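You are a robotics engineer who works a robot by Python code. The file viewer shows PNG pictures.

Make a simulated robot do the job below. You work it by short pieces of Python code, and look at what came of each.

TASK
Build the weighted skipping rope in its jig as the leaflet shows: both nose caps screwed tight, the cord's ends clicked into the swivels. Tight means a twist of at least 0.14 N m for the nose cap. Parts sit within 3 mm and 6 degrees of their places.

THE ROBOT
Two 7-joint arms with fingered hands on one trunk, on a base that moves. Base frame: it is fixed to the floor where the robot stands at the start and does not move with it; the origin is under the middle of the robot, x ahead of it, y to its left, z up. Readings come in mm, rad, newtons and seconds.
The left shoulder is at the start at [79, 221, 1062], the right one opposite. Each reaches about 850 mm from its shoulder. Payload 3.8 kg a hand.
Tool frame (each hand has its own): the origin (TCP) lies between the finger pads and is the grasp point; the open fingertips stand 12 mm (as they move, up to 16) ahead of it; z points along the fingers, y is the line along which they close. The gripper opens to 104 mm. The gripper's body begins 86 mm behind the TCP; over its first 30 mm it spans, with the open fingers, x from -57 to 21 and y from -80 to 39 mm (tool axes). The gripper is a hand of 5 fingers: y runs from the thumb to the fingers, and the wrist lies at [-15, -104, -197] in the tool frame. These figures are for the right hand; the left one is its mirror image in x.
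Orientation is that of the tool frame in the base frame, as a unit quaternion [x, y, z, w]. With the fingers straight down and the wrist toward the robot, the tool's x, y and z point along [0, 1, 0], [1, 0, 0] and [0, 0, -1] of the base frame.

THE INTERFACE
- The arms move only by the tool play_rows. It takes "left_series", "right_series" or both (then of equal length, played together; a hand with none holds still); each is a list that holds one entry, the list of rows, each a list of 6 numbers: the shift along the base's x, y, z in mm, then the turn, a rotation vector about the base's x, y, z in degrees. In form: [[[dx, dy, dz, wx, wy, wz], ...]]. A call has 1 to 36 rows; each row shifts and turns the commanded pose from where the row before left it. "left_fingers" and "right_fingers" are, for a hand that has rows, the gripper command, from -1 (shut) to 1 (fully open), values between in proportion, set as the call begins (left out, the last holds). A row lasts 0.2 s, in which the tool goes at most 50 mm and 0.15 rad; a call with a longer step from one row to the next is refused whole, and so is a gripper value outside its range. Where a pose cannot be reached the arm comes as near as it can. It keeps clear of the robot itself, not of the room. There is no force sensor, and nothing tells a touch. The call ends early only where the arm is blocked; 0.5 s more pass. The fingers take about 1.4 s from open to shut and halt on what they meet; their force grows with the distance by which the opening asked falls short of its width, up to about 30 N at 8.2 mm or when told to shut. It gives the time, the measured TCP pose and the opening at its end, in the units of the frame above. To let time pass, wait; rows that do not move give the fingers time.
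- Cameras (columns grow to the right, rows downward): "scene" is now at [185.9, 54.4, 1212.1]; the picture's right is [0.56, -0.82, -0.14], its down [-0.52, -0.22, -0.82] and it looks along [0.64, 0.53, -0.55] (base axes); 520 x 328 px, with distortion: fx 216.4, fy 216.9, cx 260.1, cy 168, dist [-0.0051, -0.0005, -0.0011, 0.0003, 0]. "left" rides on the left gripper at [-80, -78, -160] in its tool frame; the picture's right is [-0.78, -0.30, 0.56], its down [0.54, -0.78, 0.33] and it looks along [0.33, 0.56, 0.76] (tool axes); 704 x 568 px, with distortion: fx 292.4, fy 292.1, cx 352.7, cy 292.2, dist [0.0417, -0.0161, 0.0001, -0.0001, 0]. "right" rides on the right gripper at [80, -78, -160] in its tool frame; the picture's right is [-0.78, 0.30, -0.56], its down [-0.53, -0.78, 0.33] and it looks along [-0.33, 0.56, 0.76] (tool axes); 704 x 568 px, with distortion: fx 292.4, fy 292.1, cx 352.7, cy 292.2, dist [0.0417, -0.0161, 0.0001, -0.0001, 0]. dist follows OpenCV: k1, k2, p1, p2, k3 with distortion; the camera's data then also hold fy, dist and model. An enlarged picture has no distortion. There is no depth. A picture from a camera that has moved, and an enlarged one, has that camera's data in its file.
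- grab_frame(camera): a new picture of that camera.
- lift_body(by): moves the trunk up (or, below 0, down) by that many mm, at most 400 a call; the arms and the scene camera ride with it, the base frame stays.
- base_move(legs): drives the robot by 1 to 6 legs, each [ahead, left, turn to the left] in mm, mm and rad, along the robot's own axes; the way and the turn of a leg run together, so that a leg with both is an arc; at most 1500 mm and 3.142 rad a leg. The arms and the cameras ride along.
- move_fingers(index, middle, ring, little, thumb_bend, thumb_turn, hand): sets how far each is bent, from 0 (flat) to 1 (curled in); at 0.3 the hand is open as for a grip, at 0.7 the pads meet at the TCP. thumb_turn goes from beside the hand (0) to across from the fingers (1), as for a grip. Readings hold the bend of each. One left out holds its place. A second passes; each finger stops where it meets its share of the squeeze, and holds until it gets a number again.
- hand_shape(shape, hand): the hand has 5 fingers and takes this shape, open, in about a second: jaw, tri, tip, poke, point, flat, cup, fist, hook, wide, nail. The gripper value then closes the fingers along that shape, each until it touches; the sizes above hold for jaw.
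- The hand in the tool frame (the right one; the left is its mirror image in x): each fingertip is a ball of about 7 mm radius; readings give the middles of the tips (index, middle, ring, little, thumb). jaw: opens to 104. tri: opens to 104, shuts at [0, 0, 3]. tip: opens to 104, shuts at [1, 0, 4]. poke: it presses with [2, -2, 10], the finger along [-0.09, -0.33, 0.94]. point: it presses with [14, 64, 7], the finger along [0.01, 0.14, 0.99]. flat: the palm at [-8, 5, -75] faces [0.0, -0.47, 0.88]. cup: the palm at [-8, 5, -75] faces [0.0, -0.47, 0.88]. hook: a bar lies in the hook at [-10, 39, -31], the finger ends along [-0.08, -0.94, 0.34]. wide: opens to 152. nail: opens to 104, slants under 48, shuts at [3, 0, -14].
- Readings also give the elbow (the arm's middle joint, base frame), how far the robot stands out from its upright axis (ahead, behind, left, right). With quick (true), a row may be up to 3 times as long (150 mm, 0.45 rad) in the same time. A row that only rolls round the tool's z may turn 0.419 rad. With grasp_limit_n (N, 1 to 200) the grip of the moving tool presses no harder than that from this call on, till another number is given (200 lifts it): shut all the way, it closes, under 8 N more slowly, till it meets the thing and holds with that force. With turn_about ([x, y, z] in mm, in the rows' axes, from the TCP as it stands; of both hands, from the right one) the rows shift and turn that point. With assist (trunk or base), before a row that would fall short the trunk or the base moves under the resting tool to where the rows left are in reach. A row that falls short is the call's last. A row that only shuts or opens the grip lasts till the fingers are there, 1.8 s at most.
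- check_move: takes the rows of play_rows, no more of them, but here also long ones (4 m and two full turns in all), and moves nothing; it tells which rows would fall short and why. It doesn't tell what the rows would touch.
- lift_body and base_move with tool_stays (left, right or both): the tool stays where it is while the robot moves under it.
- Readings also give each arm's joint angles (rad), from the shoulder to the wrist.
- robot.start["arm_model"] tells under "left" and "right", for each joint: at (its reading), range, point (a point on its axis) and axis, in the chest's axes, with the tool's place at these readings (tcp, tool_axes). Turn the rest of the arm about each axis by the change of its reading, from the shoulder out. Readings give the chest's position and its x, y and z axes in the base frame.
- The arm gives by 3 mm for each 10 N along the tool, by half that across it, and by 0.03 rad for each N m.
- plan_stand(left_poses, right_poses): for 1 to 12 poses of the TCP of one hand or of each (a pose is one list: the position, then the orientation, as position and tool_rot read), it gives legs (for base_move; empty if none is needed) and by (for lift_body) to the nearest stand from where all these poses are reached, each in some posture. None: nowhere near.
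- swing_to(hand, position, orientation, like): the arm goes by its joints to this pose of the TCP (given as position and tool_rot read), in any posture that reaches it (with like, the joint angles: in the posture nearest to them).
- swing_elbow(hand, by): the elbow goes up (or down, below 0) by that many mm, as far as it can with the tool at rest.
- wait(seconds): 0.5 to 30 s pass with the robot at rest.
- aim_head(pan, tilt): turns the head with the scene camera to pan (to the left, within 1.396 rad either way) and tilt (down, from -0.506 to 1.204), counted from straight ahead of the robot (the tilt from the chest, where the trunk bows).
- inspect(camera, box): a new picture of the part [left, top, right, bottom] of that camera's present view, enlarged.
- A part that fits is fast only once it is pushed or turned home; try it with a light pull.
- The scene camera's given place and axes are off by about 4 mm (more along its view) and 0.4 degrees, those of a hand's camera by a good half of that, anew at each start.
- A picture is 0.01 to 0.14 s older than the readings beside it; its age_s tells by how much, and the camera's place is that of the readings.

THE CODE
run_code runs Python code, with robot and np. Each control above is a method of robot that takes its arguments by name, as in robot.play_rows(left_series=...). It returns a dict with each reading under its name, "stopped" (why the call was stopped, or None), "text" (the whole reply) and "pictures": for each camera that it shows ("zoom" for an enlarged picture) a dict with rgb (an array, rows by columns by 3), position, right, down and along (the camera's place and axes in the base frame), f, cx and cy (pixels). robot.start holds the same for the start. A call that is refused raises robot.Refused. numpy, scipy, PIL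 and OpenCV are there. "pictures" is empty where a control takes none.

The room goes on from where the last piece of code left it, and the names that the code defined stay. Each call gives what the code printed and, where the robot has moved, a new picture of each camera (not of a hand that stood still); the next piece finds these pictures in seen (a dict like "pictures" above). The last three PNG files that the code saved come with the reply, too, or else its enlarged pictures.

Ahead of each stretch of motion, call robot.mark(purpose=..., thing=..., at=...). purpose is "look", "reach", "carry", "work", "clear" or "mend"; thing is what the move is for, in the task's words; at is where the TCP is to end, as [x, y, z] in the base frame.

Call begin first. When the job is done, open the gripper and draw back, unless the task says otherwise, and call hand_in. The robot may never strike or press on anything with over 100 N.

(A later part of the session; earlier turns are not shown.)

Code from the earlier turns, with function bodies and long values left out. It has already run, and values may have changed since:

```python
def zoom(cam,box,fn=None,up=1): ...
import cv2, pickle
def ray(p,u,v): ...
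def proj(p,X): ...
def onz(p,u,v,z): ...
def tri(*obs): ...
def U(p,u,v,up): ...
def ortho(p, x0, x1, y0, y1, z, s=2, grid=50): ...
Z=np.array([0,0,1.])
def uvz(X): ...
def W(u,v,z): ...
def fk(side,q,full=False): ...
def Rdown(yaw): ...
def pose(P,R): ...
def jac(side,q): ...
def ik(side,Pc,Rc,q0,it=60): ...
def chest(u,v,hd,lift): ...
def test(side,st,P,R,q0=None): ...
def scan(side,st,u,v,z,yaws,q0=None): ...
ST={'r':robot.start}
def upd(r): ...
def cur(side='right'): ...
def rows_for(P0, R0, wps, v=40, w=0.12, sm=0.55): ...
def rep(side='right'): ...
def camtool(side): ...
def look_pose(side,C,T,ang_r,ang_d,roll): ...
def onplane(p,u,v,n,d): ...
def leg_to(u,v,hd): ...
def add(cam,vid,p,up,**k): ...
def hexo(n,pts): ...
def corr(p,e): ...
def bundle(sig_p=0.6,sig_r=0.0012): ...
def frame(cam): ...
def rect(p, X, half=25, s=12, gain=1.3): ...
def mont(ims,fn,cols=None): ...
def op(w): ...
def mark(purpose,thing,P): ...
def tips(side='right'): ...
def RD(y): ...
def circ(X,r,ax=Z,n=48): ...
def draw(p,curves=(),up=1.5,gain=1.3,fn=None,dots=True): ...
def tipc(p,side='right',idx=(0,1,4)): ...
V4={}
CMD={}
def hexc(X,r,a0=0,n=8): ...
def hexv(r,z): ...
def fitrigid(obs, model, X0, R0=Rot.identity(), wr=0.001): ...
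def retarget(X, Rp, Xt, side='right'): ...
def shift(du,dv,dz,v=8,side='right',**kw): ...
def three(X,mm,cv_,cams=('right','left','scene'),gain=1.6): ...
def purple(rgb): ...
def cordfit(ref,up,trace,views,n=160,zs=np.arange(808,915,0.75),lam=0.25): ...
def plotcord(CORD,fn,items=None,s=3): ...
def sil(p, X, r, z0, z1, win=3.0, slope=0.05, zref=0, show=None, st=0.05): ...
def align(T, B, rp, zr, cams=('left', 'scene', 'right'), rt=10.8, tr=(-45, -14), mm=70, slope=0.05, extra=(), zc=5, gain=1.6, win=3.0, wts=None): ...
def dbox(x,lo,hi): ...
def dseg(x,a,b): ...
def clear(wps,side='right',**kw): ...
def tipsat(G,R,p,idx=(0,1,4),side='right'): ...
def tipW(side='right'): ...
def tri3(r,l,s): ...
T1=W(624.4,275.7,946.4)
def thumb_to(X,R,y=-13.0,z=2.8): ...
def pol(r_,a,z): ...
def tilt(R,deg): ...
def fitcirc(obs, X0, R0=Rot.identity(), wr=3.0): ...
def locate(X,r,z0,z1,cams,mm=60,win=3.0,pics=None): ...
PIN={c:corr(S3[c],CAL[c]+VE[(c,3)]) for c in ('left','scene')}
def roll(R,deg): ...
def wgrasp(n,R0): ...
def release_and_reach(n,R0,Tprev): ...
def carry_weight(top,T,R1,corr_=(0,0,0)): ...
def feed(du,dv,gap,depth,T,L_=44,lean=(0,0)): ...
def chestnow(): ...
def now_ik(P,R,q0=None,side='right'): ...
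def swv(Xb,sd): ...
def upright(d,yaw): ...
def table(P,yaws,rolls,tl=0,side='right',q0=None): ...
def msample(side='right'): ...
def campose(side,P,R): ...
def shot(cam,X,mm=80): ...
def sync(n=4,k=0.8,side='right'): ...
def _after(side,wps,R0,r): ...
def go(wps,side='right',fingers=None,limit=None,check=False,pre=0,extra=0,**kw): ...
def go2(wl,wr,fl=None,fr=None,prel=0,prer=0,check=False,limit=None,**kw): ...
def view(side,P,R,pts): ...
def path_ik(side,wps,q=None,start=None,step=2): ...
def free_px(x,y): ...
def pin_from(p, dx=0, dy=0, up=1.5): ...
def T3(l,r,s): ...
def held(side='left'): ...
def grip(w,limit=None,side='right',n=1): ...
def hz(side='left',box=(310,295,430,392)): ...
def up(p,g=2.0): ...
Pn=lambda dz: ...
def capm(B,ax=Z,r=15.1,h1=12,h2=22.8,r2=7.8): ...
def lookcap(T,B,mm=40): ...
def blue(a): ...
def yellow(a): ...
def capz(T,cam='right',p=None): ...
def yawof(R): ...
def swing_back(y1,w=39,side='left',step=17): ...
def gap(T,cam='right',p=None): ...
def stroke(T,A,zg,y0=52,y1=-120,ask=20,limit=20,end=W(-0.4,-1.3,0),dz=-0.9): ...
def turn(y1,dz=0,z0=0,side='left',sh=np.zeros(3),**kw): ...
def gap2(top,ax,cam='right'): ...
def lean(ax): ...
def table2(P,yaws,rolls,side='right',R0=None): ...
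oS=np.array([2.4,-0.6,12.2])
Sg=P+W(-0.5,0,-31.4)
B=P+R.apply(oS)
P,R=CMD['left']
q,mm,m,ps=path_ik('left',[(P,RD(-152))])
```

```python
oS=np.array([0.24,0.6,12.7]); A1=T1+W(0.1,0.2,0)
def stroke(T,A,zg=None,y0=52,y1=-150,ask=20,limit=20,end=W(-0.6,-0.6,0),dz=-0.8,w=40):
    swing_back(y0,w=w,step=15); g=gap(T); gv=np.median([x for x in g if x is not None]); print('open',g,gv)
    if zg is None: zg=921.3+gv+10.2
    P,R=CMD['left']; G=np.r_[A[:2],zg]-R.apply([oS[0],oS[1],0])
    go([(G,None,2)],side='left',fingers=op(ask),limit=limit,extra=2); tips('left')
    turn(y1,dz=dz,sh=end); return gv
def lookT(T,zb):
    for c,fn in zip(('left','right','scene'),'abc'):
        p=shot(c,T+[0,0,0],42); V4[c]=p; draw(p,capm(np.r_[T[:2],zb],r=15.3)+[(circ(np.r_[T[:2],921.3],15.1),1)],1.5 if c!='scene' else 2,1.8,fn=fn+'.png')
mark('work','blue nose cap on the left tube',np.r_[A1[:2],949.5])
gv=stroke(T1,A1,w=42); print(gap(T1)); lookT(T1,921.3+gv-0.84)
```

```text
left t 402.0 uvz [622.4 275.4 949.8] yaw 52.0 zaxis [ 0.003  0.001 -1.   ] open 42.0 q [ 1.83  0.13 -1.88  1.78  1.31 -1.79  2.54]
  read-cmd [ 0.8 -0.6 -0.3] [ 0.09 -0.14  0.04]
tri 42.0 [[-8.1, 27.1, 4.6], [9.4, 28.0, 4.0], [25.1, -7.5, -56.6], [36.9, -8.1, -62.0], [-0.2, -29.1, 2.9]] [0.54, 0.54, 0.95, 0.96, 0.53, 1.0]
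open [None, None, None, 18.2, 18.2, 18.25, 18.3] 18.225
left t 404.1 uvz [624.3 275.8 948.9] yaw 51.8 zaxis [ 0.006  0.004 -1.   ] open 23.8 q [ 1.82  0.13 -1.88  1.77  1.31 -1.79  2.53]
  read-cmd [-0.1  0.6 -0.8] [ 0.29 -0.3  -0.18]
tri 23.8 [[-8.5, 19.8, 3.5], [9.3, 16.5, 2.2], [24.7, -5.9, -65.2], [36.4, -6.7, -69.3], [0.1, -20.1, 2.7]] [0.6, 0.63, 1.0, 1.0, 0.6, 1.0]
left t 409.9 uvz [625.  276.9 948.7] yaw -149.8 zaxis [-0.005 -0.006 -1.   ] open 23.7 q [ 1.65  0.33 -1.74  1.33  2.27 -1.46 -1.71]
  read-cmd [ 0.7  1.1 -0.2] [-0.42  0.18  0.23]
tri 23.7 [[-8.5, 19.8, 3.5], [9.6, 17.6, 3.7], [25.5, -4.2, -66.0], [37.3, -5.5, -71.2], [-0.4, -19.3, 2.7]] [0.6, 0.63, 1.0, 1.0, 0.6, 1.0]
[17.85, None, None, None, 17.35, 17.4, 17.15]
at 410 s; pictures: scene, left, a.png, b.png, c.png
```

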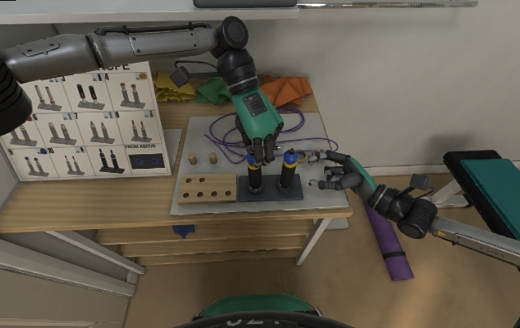

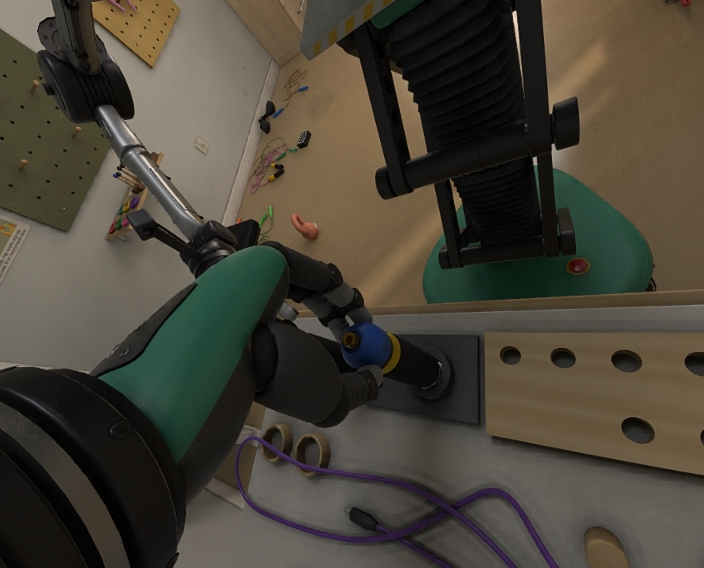

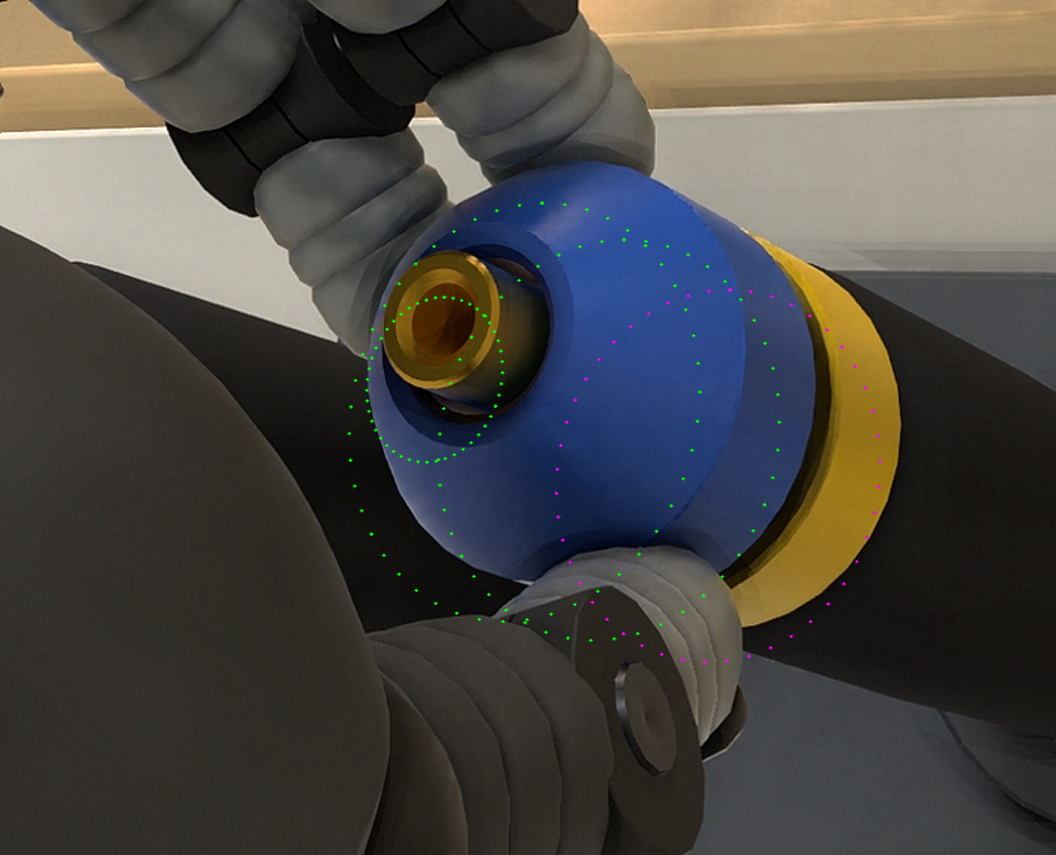

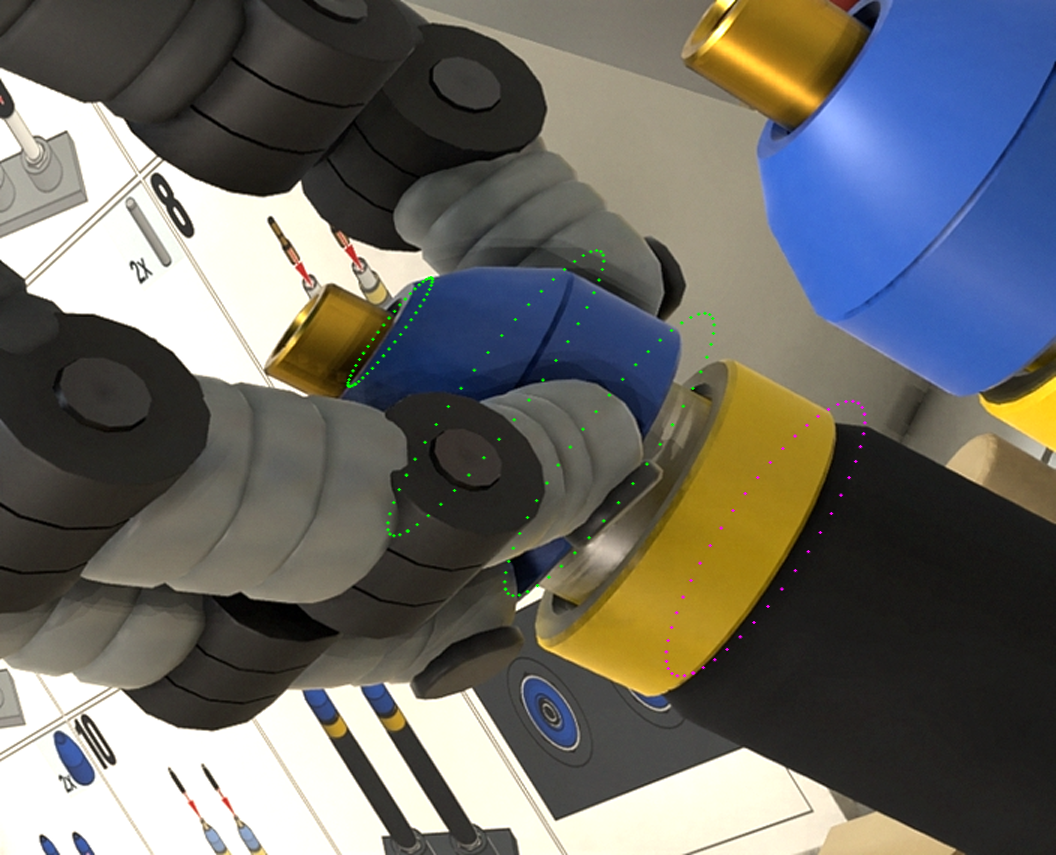

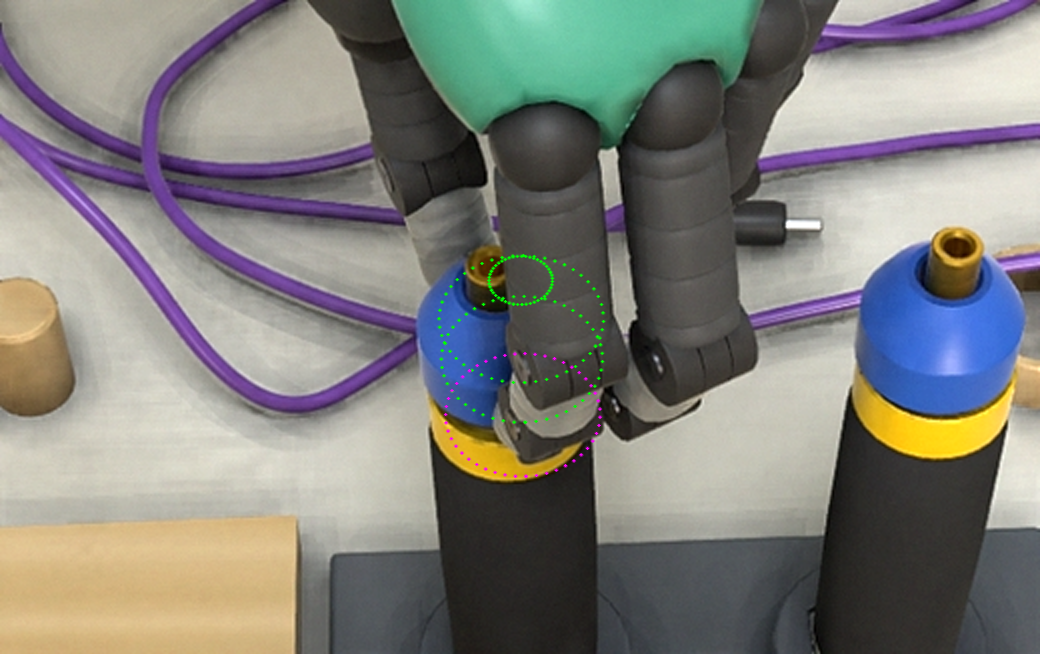

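```python
from scipy.optimize import minimize
def capfit(B0,cam='left'):
    p=shot(cam,B0+[0,0,10],46); m=blue(p['rgb']).astype(np.uint8); m=cv2.morphologyEx(m,cv2.MORPH_OPEN,np.ones((3,3)))
    n,lab,st,cen=cv2.connectedComponentsWithStats(m); c=proj(p,B0+[0,0,12]); k=1+int(np.argmax([st[i,4]/(1+(np.linalg.norm(cen[i]-c)/80)**4) for i in range(1,n)]))
    cs=max(cv2.findContours((lab==k).astype(np.uint8),cv2.RETR_EXTERNAL,cv2.CHAIN_APPROX_NONE)[0],key=len)[::3,0].astype(float)
    def f(x):
        B=B0+[x[0],x[1],0]; h=cv2.convexHull(np.vstack([proj(p,circ(B+Z*z,r_)) for z,r_ in ((0,15.3),(12,15.3),(22.8,7.8))]).astype(np.float32))
        d=np.array([cv2.pointPolygonTest(h,(float(a),float(b)),True) for a,b in cs]); return np.mean(np.where(d<0,np.minimum(d*d,60*-d),np.minimum(d*d,9)))
    x=min((minimize(f,x0,method='Nelder-Mead',options=dict(xatol=.03,fatol=.01,initial_simplex=np.array(x0)+np.array([[0,0],[1.5,0],[0,1.5]]))) for x0 in ([0.,0.],)),key=lambda s:s.fun)
    B=B0+[x.x[0],x.x[1],0]; return B,x.fun,p
B,fv,p=capfit(np.r_[T1[:2],938.7]); P,R=CMD['left']; print(uvz(B),fv,R.inv().apply(B-P)); draw(p,capm(B,r=15.3),1.5,1.8,fn='a.png')
def stroke(T,A,y0=52,y1=-150,ask=20,limit=20,end=W(-0.6,-0.6,0),dz=-0.8,w=40,zoff=0):
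    global oS
    swing_back(y0,w=w,step=15); g=gap(T); gv=np.median([x for x in g if x is not None]); zb=921.3+gv+zoff
    B,fv,p=capfit(np.r_[T[:2],zb]); print('open',g,gv,'cap',uvz(B),round(fv,1))
    P,R=CMD['left']; G=B+[0,0,10.2]-R.apply([0.3,0.3,0])
    if np.linalg.norm(B[:2]-T[:2])>6: print('too far off'); return gv
    go([(G,None,2)],side='left',fingers=op(ask),limit=limit,extra=2); tips('left')
    B,fv,p=capfit(np.r_[T[:2],zb]); P,R=CMD['left']; oS=R.inv().apply(B-P); print('held',oS.round(1),uvz(B))
    turn(y1,dz=dz,sh=end+np.r_[(A-B)[:2],0]); B,fv,p=capfit(np.r_[T[:2],zb+dz]); P,R=CMD['left']; print('end',R.inv().apply(B-P).round(1),uvz(B),gap(T)); return gv
```

```text
[621.4 278.2 938.7] 6.288761807921761 [-3.54074457  1.35962602 10.225     ]
at 410 s; pictures: a.png
```

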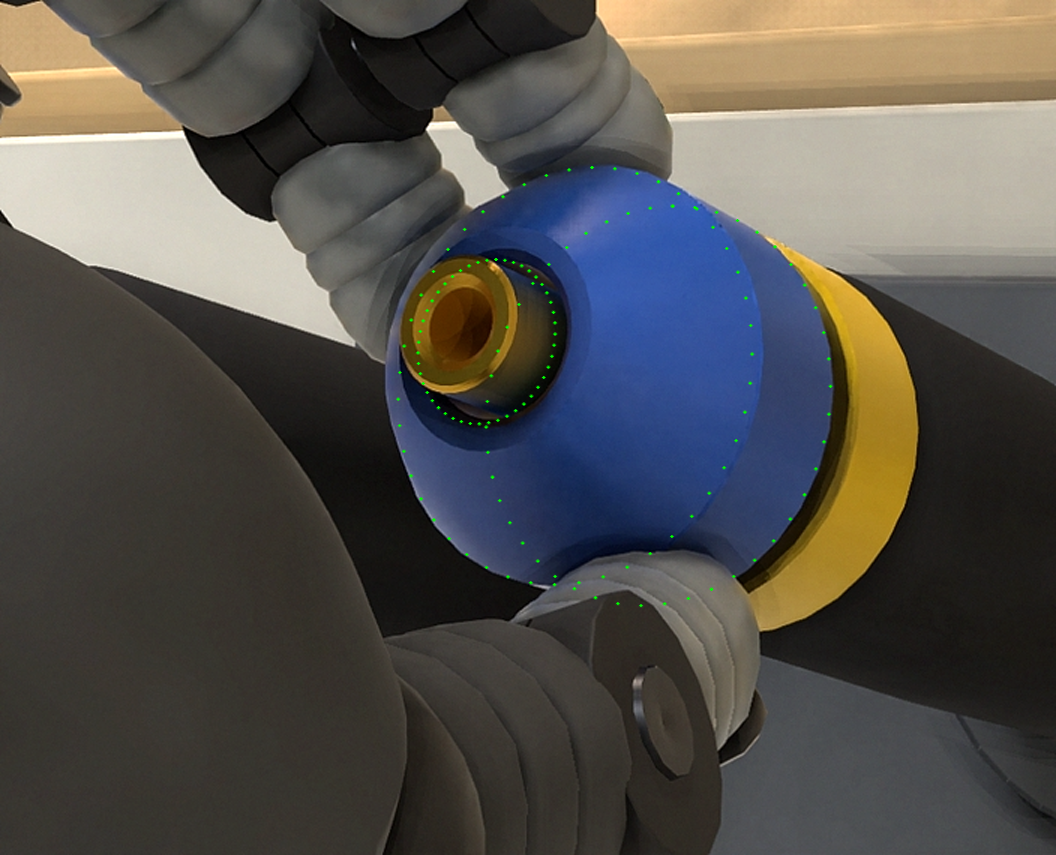

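```python
gv=stroke(T1,T1,w=43,end=W(-0.3,-0.9,0)); lookT(T1,921.3+gv-0.84)
```

```text
left t 414.7 uvz [624.6 276.5 948.8] yaw 52.0 zaxis [-0.001 -0.002 -1.   ] open 43.7 q [ 1.82  0.13 -1.88  1.77  1.31 -1.79  2.53]
  read-cmd [ 0.3  0.7 -0.1] [-0.11  0.02  0.04]
tri 43.7 [[-9.2, 29.2, 3.6], [9.1, 28.0, 3.8], [24.8, -6.6, -56.6], [37.5, -8.8, -62.2], [0.9, -29.4, 2.9]] [0.53, 0.54, 0.95, 0.96, 0.52, 1.0]
open [None, None, None, 17.55, 17.45, 17.65, 17.75] 17.6 cap [624.7 275.1 938.9] 5.1
left t 417.0 uvz [624.2 275.6 949. ] yaw 51.9 zaxis [-0.002  0.001 -1.   ] open 23.4 q [ 1.82  0.13 -1.88  1.77  1.31 -1.79  2.52]
  read-cmd [-0.6  0.9 -0.1] [ 0.02  0.11 -0.07]
tri 23.4 [[-9.3, 16.8, 4.3], [8.8, 17.2, 3.8], [24.5, -5.2, -65.4], [37.3, -6.3, -70.4], [-0.5, -19.0, 2.1]] [0.62, 0.62, 1.0, 1.0, 0.59, 1.0]
held [-0.   0.2 10.2] [624.9 274.8 938.9]
left t 422.7 uvz [624.4 275.3 948.5] yaw -150.1 zaxis [-0.007  0.    -1.   ] open 24.0 q [ 1.64  0.32 -1.73  1.31  2.26 -1.47 -1.71]
  read-cmd [0.2 0.4 0.2] [-0.07  0.41 -0.13]
tri 24.0 [[-9.3, 16.8, 4.3], [8.8, 18.4, 2.5], [24.5, -5.2, -65.4], [37.3, -6.3, -70.4], [-0.5, -19.0, 2.1]] [0.62, 0.62, 1.0, 1.0, 0.6, 1.0]
end [ 0.3  0.2 10.2] [624.2 274.6 938.1] [None, None, None, None, 16.65, 16.75, 16.8]
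at 423 s; pictures: scene, a.png, b.png, c.png
```

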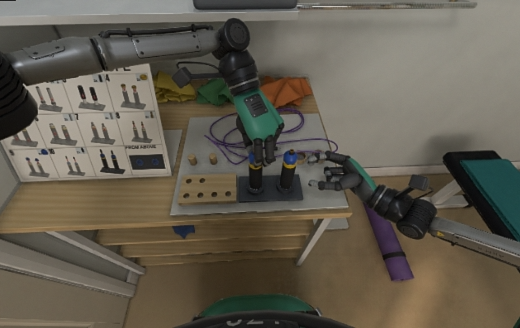

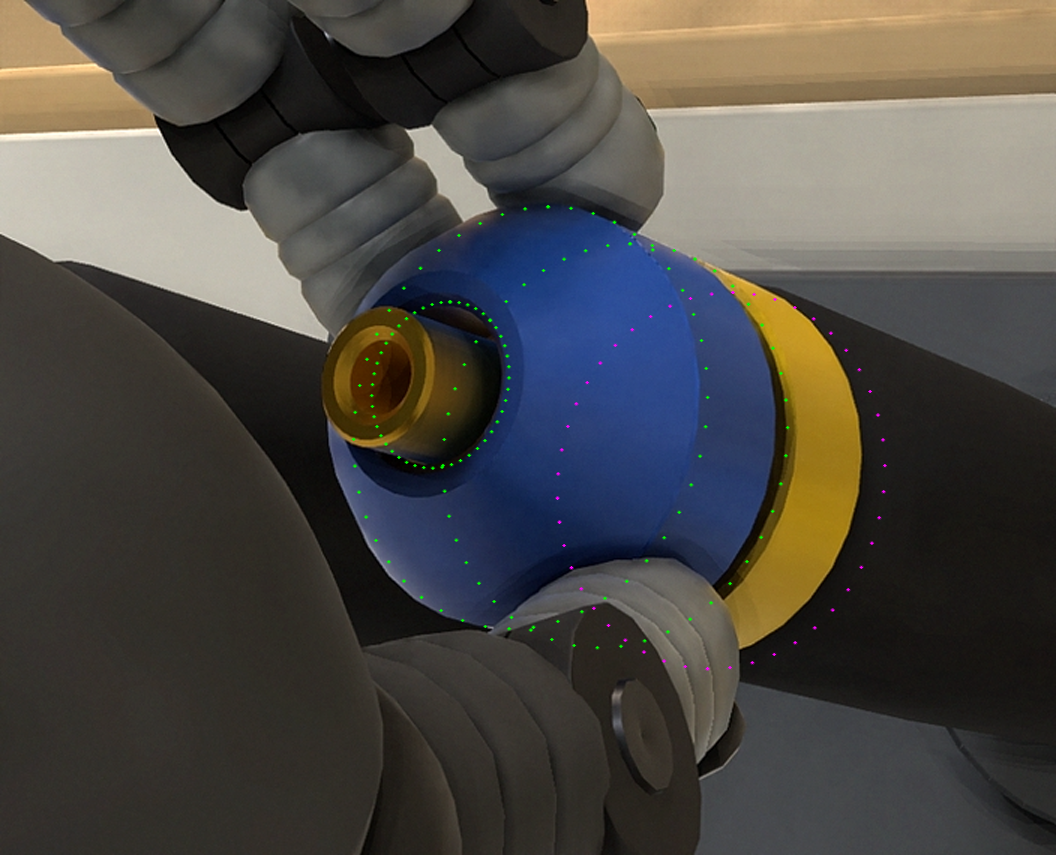

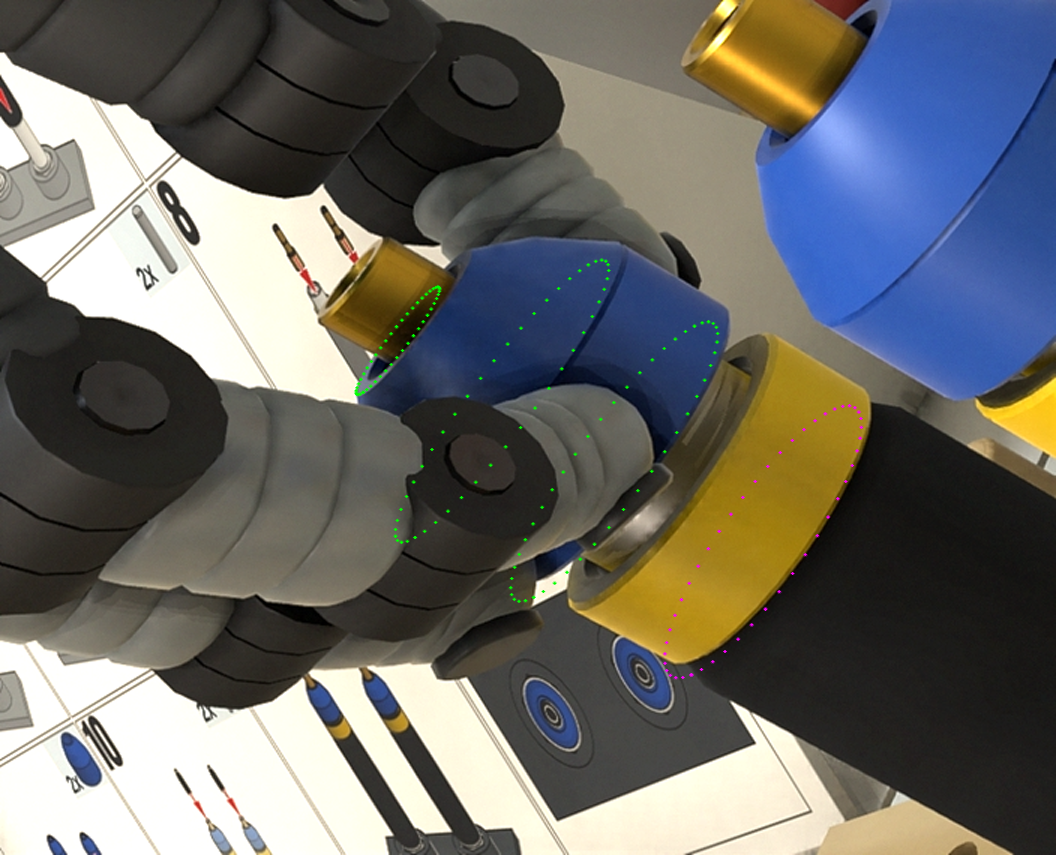

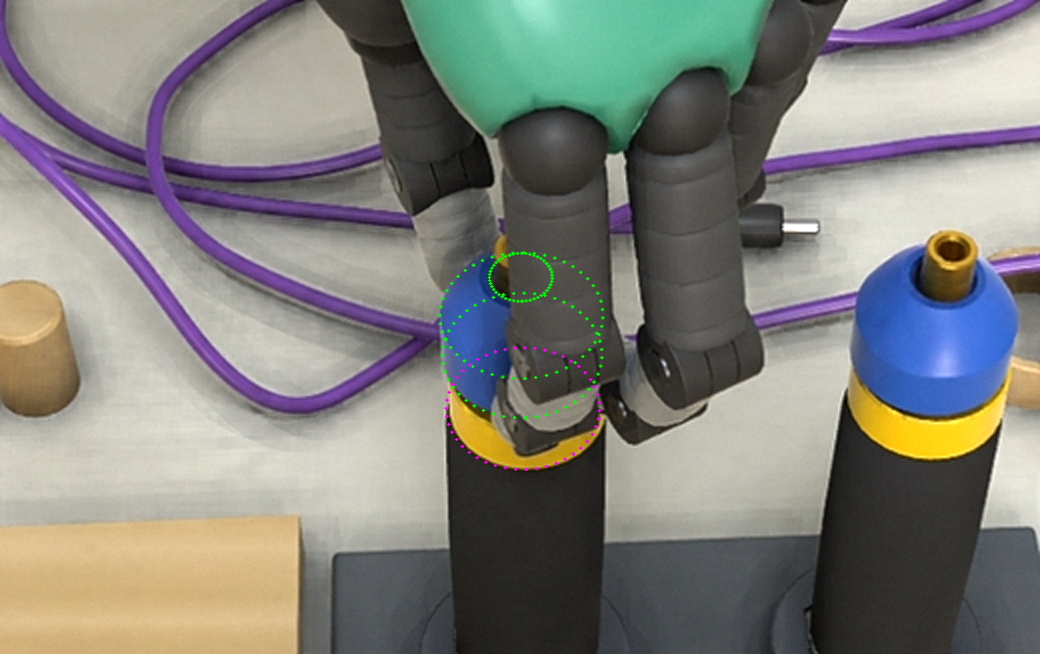

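```python
gv=stroke(T1,T1,w=40,end=W(-1.5,-0.7,0))
P,R=CMD['left']; B,fv,p=capfit(np.r_[T1[:2],921.3+gv-0.8]); e=R.inv().apply(B-P)-oS
if np.linalg.norm(e[:2])<1 and gv>16.3: gv=stroke(T1,T1,w=40,end=W(-1.5,-0.7,0))
lookT(T1,921.3+gv-0.84)
```

```text
left t 427.4 uvz [624.8 273.6 949.4] yaw 52.0 zaxis [-0.002  0.005 -1.   ] open 41.1 q [ 1.8   0.13 -1.87  1.75  1.29 -1.8   2.52]
  read-cmd [ 0.5 -1.3  1.1] [0.27 0.17 0.04]
tri 41.1 [[-7.1, 26.9, 3.7], [8.2, 26.6, 4.3], [25.1, -7.4, -55.6], [36.8, -7.4, -62.4], [-0.4, -27.9, 2.9]] [0.54, 0.55, 0.95, 0.97, 0.53, 1.0]
open [None, None, None, None, 16.7, 16.7, 16.8] 16.7 cap [623.1 275.2 938. ] 5.3
left t 429.3 uvz [624.2 274.4 949.3] yaw 51.9 zaxis [ 0.001  0.006 -1.   ] open 23.7 q [ 1.8   0.13 -1.87  1.76  1.29 -1.8   2.52]
  read-cmd [ 1.1 -0.4  1.1] [ 0.36  0.04 -0.07]
tri 23.7 [[-9.2, 17.4, 3.2], [9.3, 19.1, 2.8], [25.2, -6.9, -64.6], [36.2, -7.7, -68.5], [-0.7, -20.4, 3.2]] [0.63, 0.61, 1.0, 1.0, 0.6, 1.0]
held [ 0.6  0.  10.2] [622.7 275.2 938. ]
left t 435.0 uvz [622.2 275.8 948.5] yaw -149.9 zaxis [-0.004 -0.009 -1.   ] open 23.7 q [ 1.65  0.33 -1.74  1.34  2.26 -1.46 -1.7 ]
  read-cmd [-0.4  0.2  1.1] [-0.57  0.12  0.08]
tri 23.7 [[-8.3, 16.5, 4.4], [8.4, 19.5, 3.2], [25.7, -4.0, -66.7], [37.8, -5.0, -71.1], [-0.3, -19.0, 1.7]] [0.62, 0.61, 1.0, 1.0, 0.6, 1.0]
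end [ 1.  -0.3 10.2] [623.3 274.9 937.2] [None, None, None, 15.85, 15.9, 15.9, 15.95]
left t 439.6 uvz [623.  274.7 947.1] yaw 52.0 zaxis [ 0.009  0.    -1.   ] open 41.3 q [ 1.8   0.13 -1.87  1.78  1.29 -1.8   2.54]
  read-cmd [ 0.4 -0.9 -0.3] [ 0.12 -0.5   0.04]
tri 41.3 [[-8.1, 26.4, 4.3], [7.4, 27.5, 3.9], [24.9, -6.4, -54.2], [36.4, -7.7, -61.5], [0.7, -27.7, 2.8]] [0.55, 0.55, 0.95, 0.96, 0.53, 1.0]
open [None, None, None, 15.8, 16.0, 15.95, 15.95] 15.95 cap [624.2 273.7 937.2] 7.3
left t 441.4 uvz [626.6 273.9 948.6] yaw 51.9 zaxis [ 0.009  0.    -1.   ] open 24.4 q [ 1.8   0.13 -1.87  1.76  1.29 -1.8   2.53]
  read-cmd [2.3 0.6 1.1] [ 0.12 -0.5  -0.07]
tri 24.4 [[-8.5, 18.8, 4.0], [8.6, 16.6, 2.7], [25.5, -6.0, -64.1], [36.3, -7.4, -68.7], [0.0, -18.9, 3.5]] [0.61, 0.63, 1.0, 1.0, 0.6, 1.0]
held [-1.9  0.2 10.2] [625.8 272.2 937.2]
left t 447.5 uvz [626.9 274.3 948.2] yaw -149.9 zaxis [-0.007  0.    -1.   ] open 24.3 q [ 1.65  0.32 -1.73  1.32  2.26 -1.47 -1.7 ]
  read-cmd [2.8 0.8 1.5] [-0.07  0.41  0.08]
tri 24.3 [[-8.4, 18.4, 4.6], [8.8, 16.6, 3.9], [25.9, -4.2, -65.3], [36.5, -6.5, -69.8], [-0.5, -18.7, 1.5]] [0.61, 0.62, 1.0, 1.0, 0.6, 1.0]
end [-2.1 -0.2 10.2] [623.2 275.4 936.4] [None, 15.15, None, None, 15.05, 15.05, 15.15]
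at 448 s; pictures: scene, a.png, b.png, c.png
```

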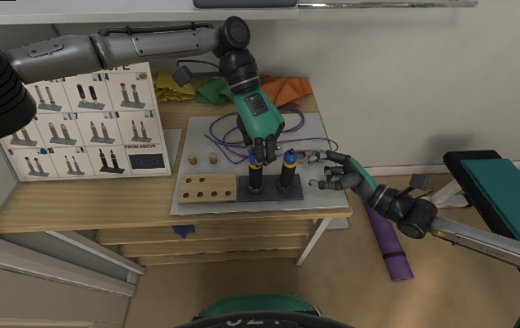

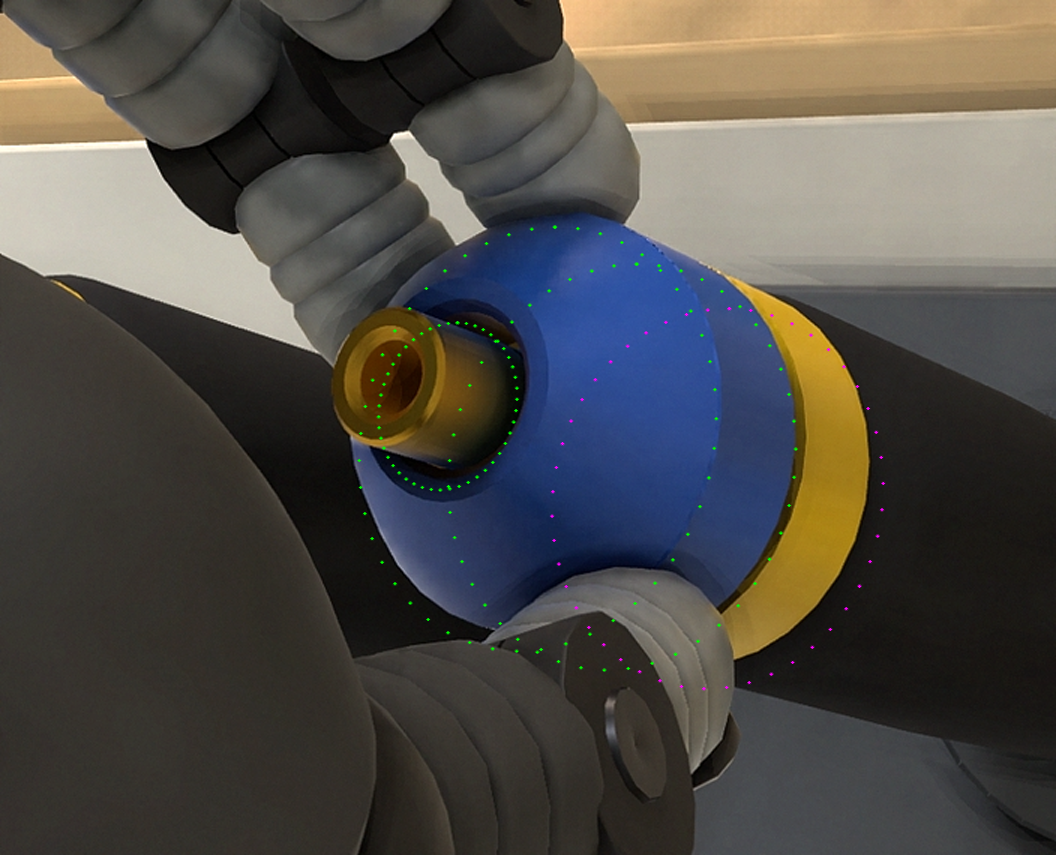

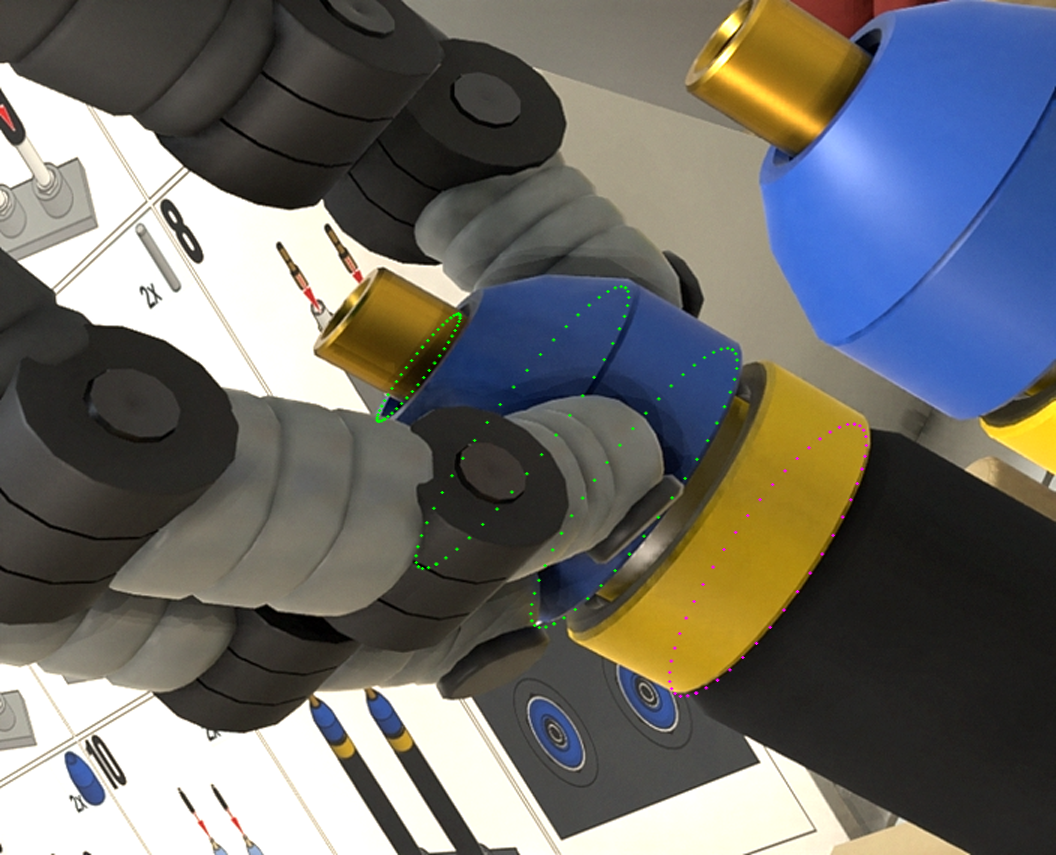

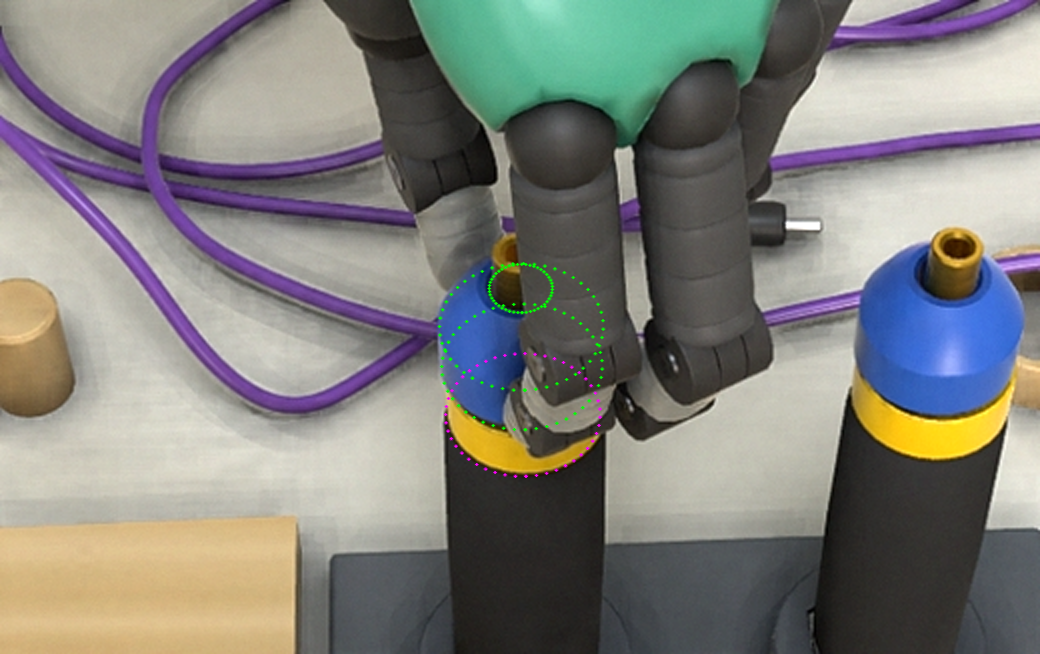

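```python
P,R=CMD['left']; sync(2,0.7,'left')
gv=stroke(T1,T1,y0=66,y1=-64,w=41,ask=19,limit=24,end=W(-0.3,-0.3,0),dz=-0.5); lookT(T1,921.3+gv-0.55)
```

```text
sync left [1.8 0.5 0.9] [ 0.02 -0.03  0.  ]
left t 452.6 uvz [624.4 273.7 949.6] yaw 66.1 zaxis [ 0.001  0.004 -1.   ] open 40.7 q [ 1.78  0.06 -1.86  1.63  1.41 -1.87  2.69]
  read-cmd [-1.5 -0.3  2. ] [0.21 0.01 0.1 ]
tri 40.7 [[-9.3, 27.1, 4.0], [9.3, 28.9, 4.5], [24.7, -7.5, -56.6], [35.9, -9.3, -62.4], [0.1, -28.3, 3.0]] [0.54, 0.54, 0.95, 0.96, 0.54, 1.0]
open [15.1, 15.15, 15.05, None, None, 15.15, 15.2] 15.15 cap [625.9 274.9 936.4] 5.7
left t 455.5 uvz [623.8 274.8 948.7] yaw 66.0 zaxis [ 0.     0.006 -1.   ] open 24.4 q [ 1.78  0.07 -1.87  1.64  1.41 -1.87  2.69]
  read-cmd [-2.3  0.3  2. ] [ 0.34  0.11 -0.02]
tri 24.4 [[-7.7, 19.5, 4.4], [8.9, 19.3, 2.3], [24.7, -4.4, -65.8], [36.6, -5.9, -70.9], [-1.1, -18.1, 2.2]] [0.61, 0.61, 1.0, 1.0, 0.6, 1.0]
held [-0.9 -0.  10.2] [626.8 274.1 936.4]
left t 459.4 uvz [624.4 275.5 947.1] yaw -63.6 zaxis [ 0.003 -0.006 -1.   ] open 23.4 q [ 2.08  0.59 -2.2   2.02  1.5  -0.46  0.36]
  read-cmd [-0.5 -0.2  0.9] [-0.25 -0.23  0.37]
tri 23.4 [[-7.7, 19.5, 4.4], [9.1, 17.4, 2.6], [25.1, -4.2, -65.5], [36.6, -5.9, -70.9], [-6.4, -17.3, 1.5]] [0.61, 0.62, 1.0, 1.0, 0.62, 0.99]
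end [-0.8  0.2 10.2] [624.3 275.2 936. ] [14.75, 14.75, 14.7, 14.65, 14.65, None, None]
at 459 s; pictures: scene, left, a.png, b.png, c.png
```

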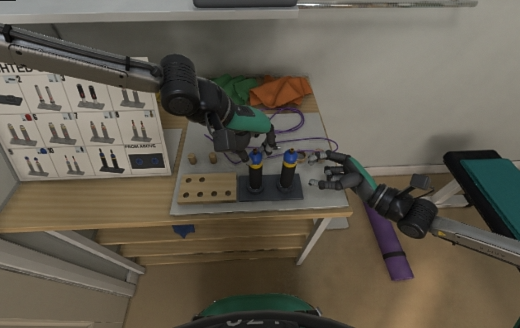

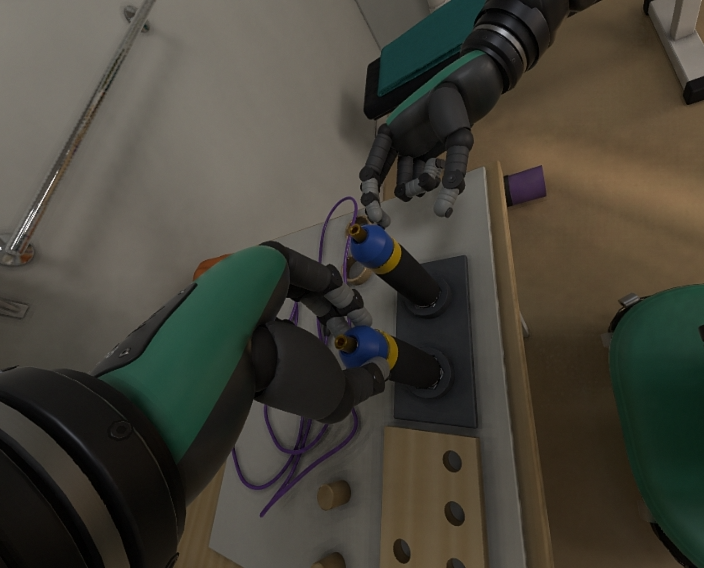

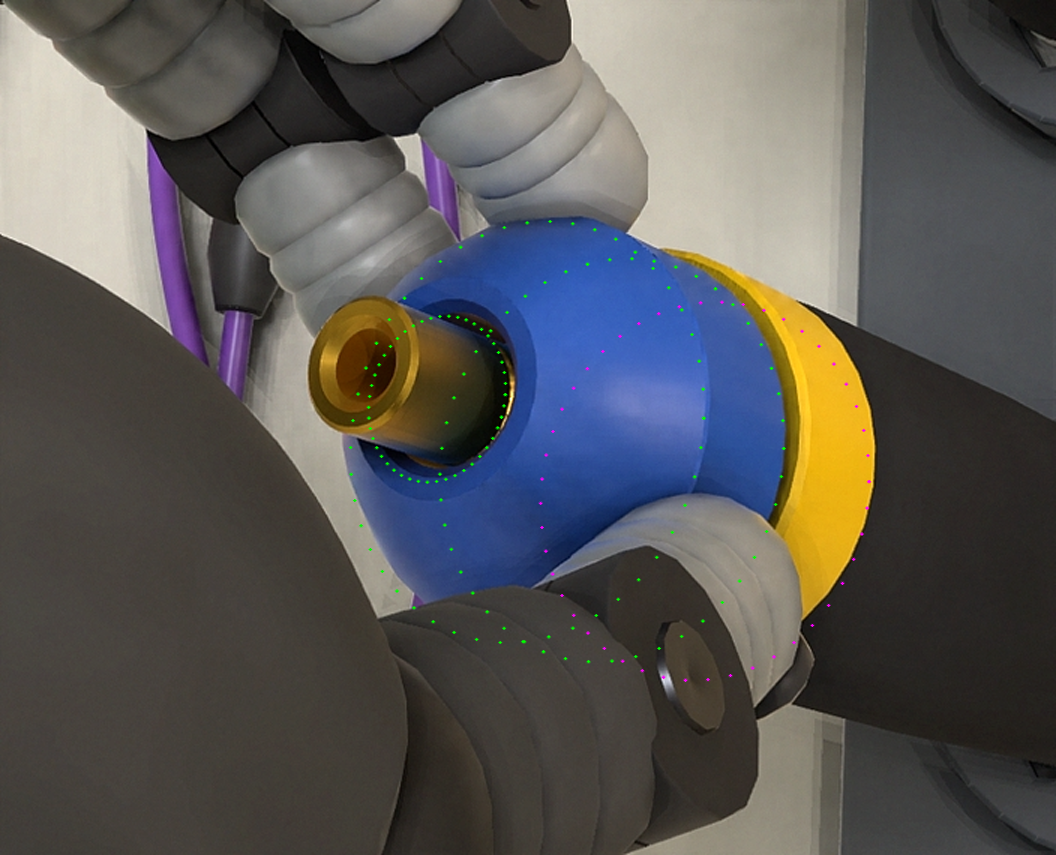

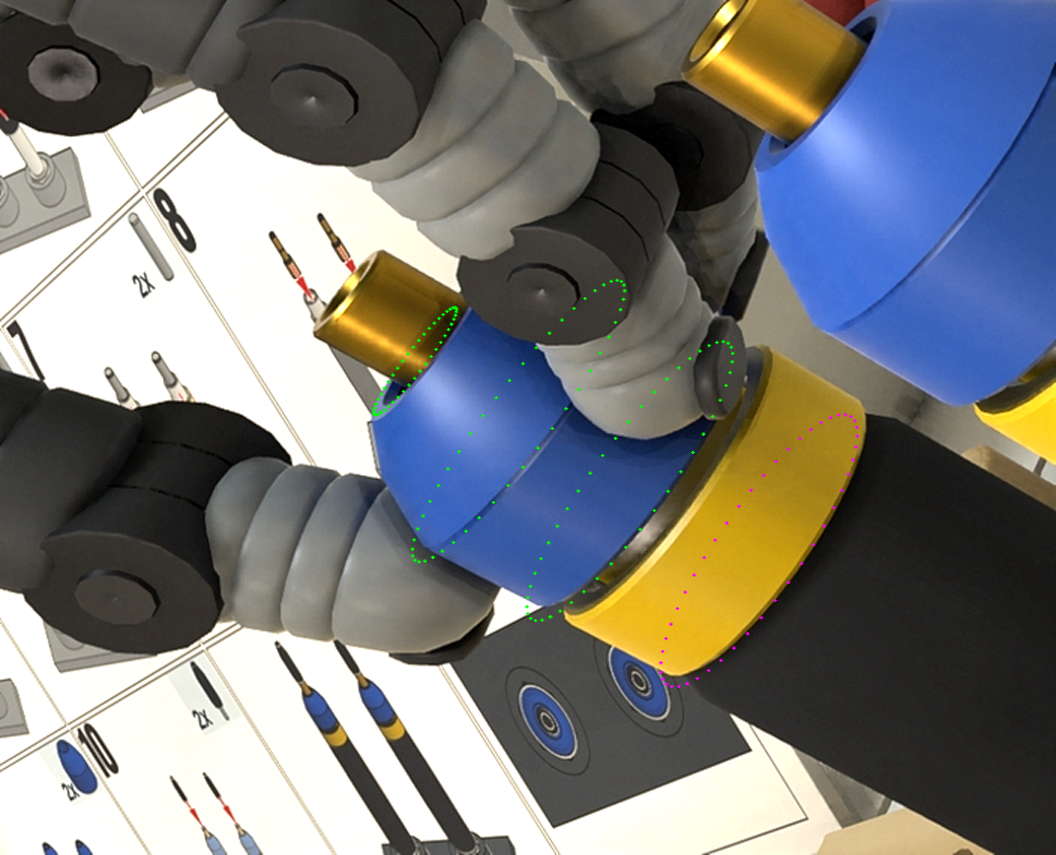

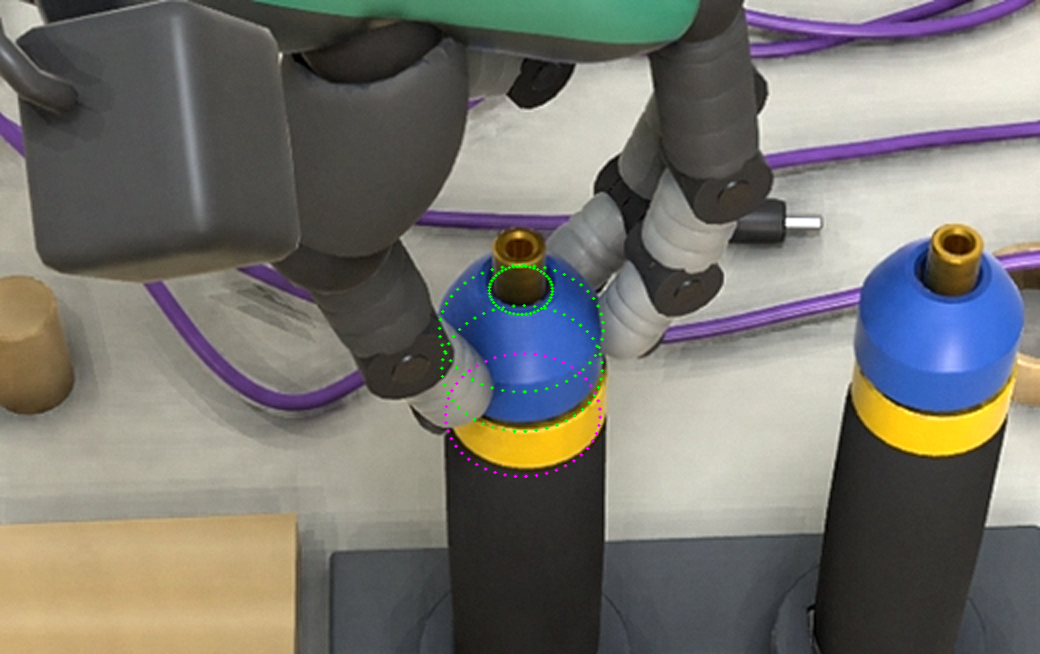

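```python
def step(y1,T=T1,sh=np.zeros(3)):
    turn(y1,dz=-0.05,sh=sh); B,fv,p=capfit(np.r_[T[:2],935.9]); P,R=CMD['left']; print('cap in hand',R.inv().apply(B-P).round(1),uvz(B),round(fv,1),gap(T)); draw(p,capm(B,r=15.3),1.5,1.8,fn='a.png')
step(-80)
```

```text
left t 460.5 uvz [623.8 275.3 947.2] yaw -80.0 zaxis [ 0.004 -0.004 -1.   ] open 22.0 q [ 1.93  0.63 -2.06  1.91  1.88 -0.56 -0.32]
  read-cmd [-1.1 -0.2  1.1] [-0.15 -0.29 -0.04]
tri 22.0 [[-8.2, 12.4, 1.9], [8.8, 21.8, 4.3], [25.1, -4.2, -65.5], [36.6, -5.9, -70.9], [-0.4, -12.6, 1.1]] [0.69, 0.59, 1.0, 1.0, 0.62, 1.0]
cap in hand [ 7.7  6.6 10.2] [633.7 270.4 935.9] 8.7 [None, None, None, None, 14.8, 14.65, 14.85]
at 460 s; pictures: scene, left, c.png, a.png
```

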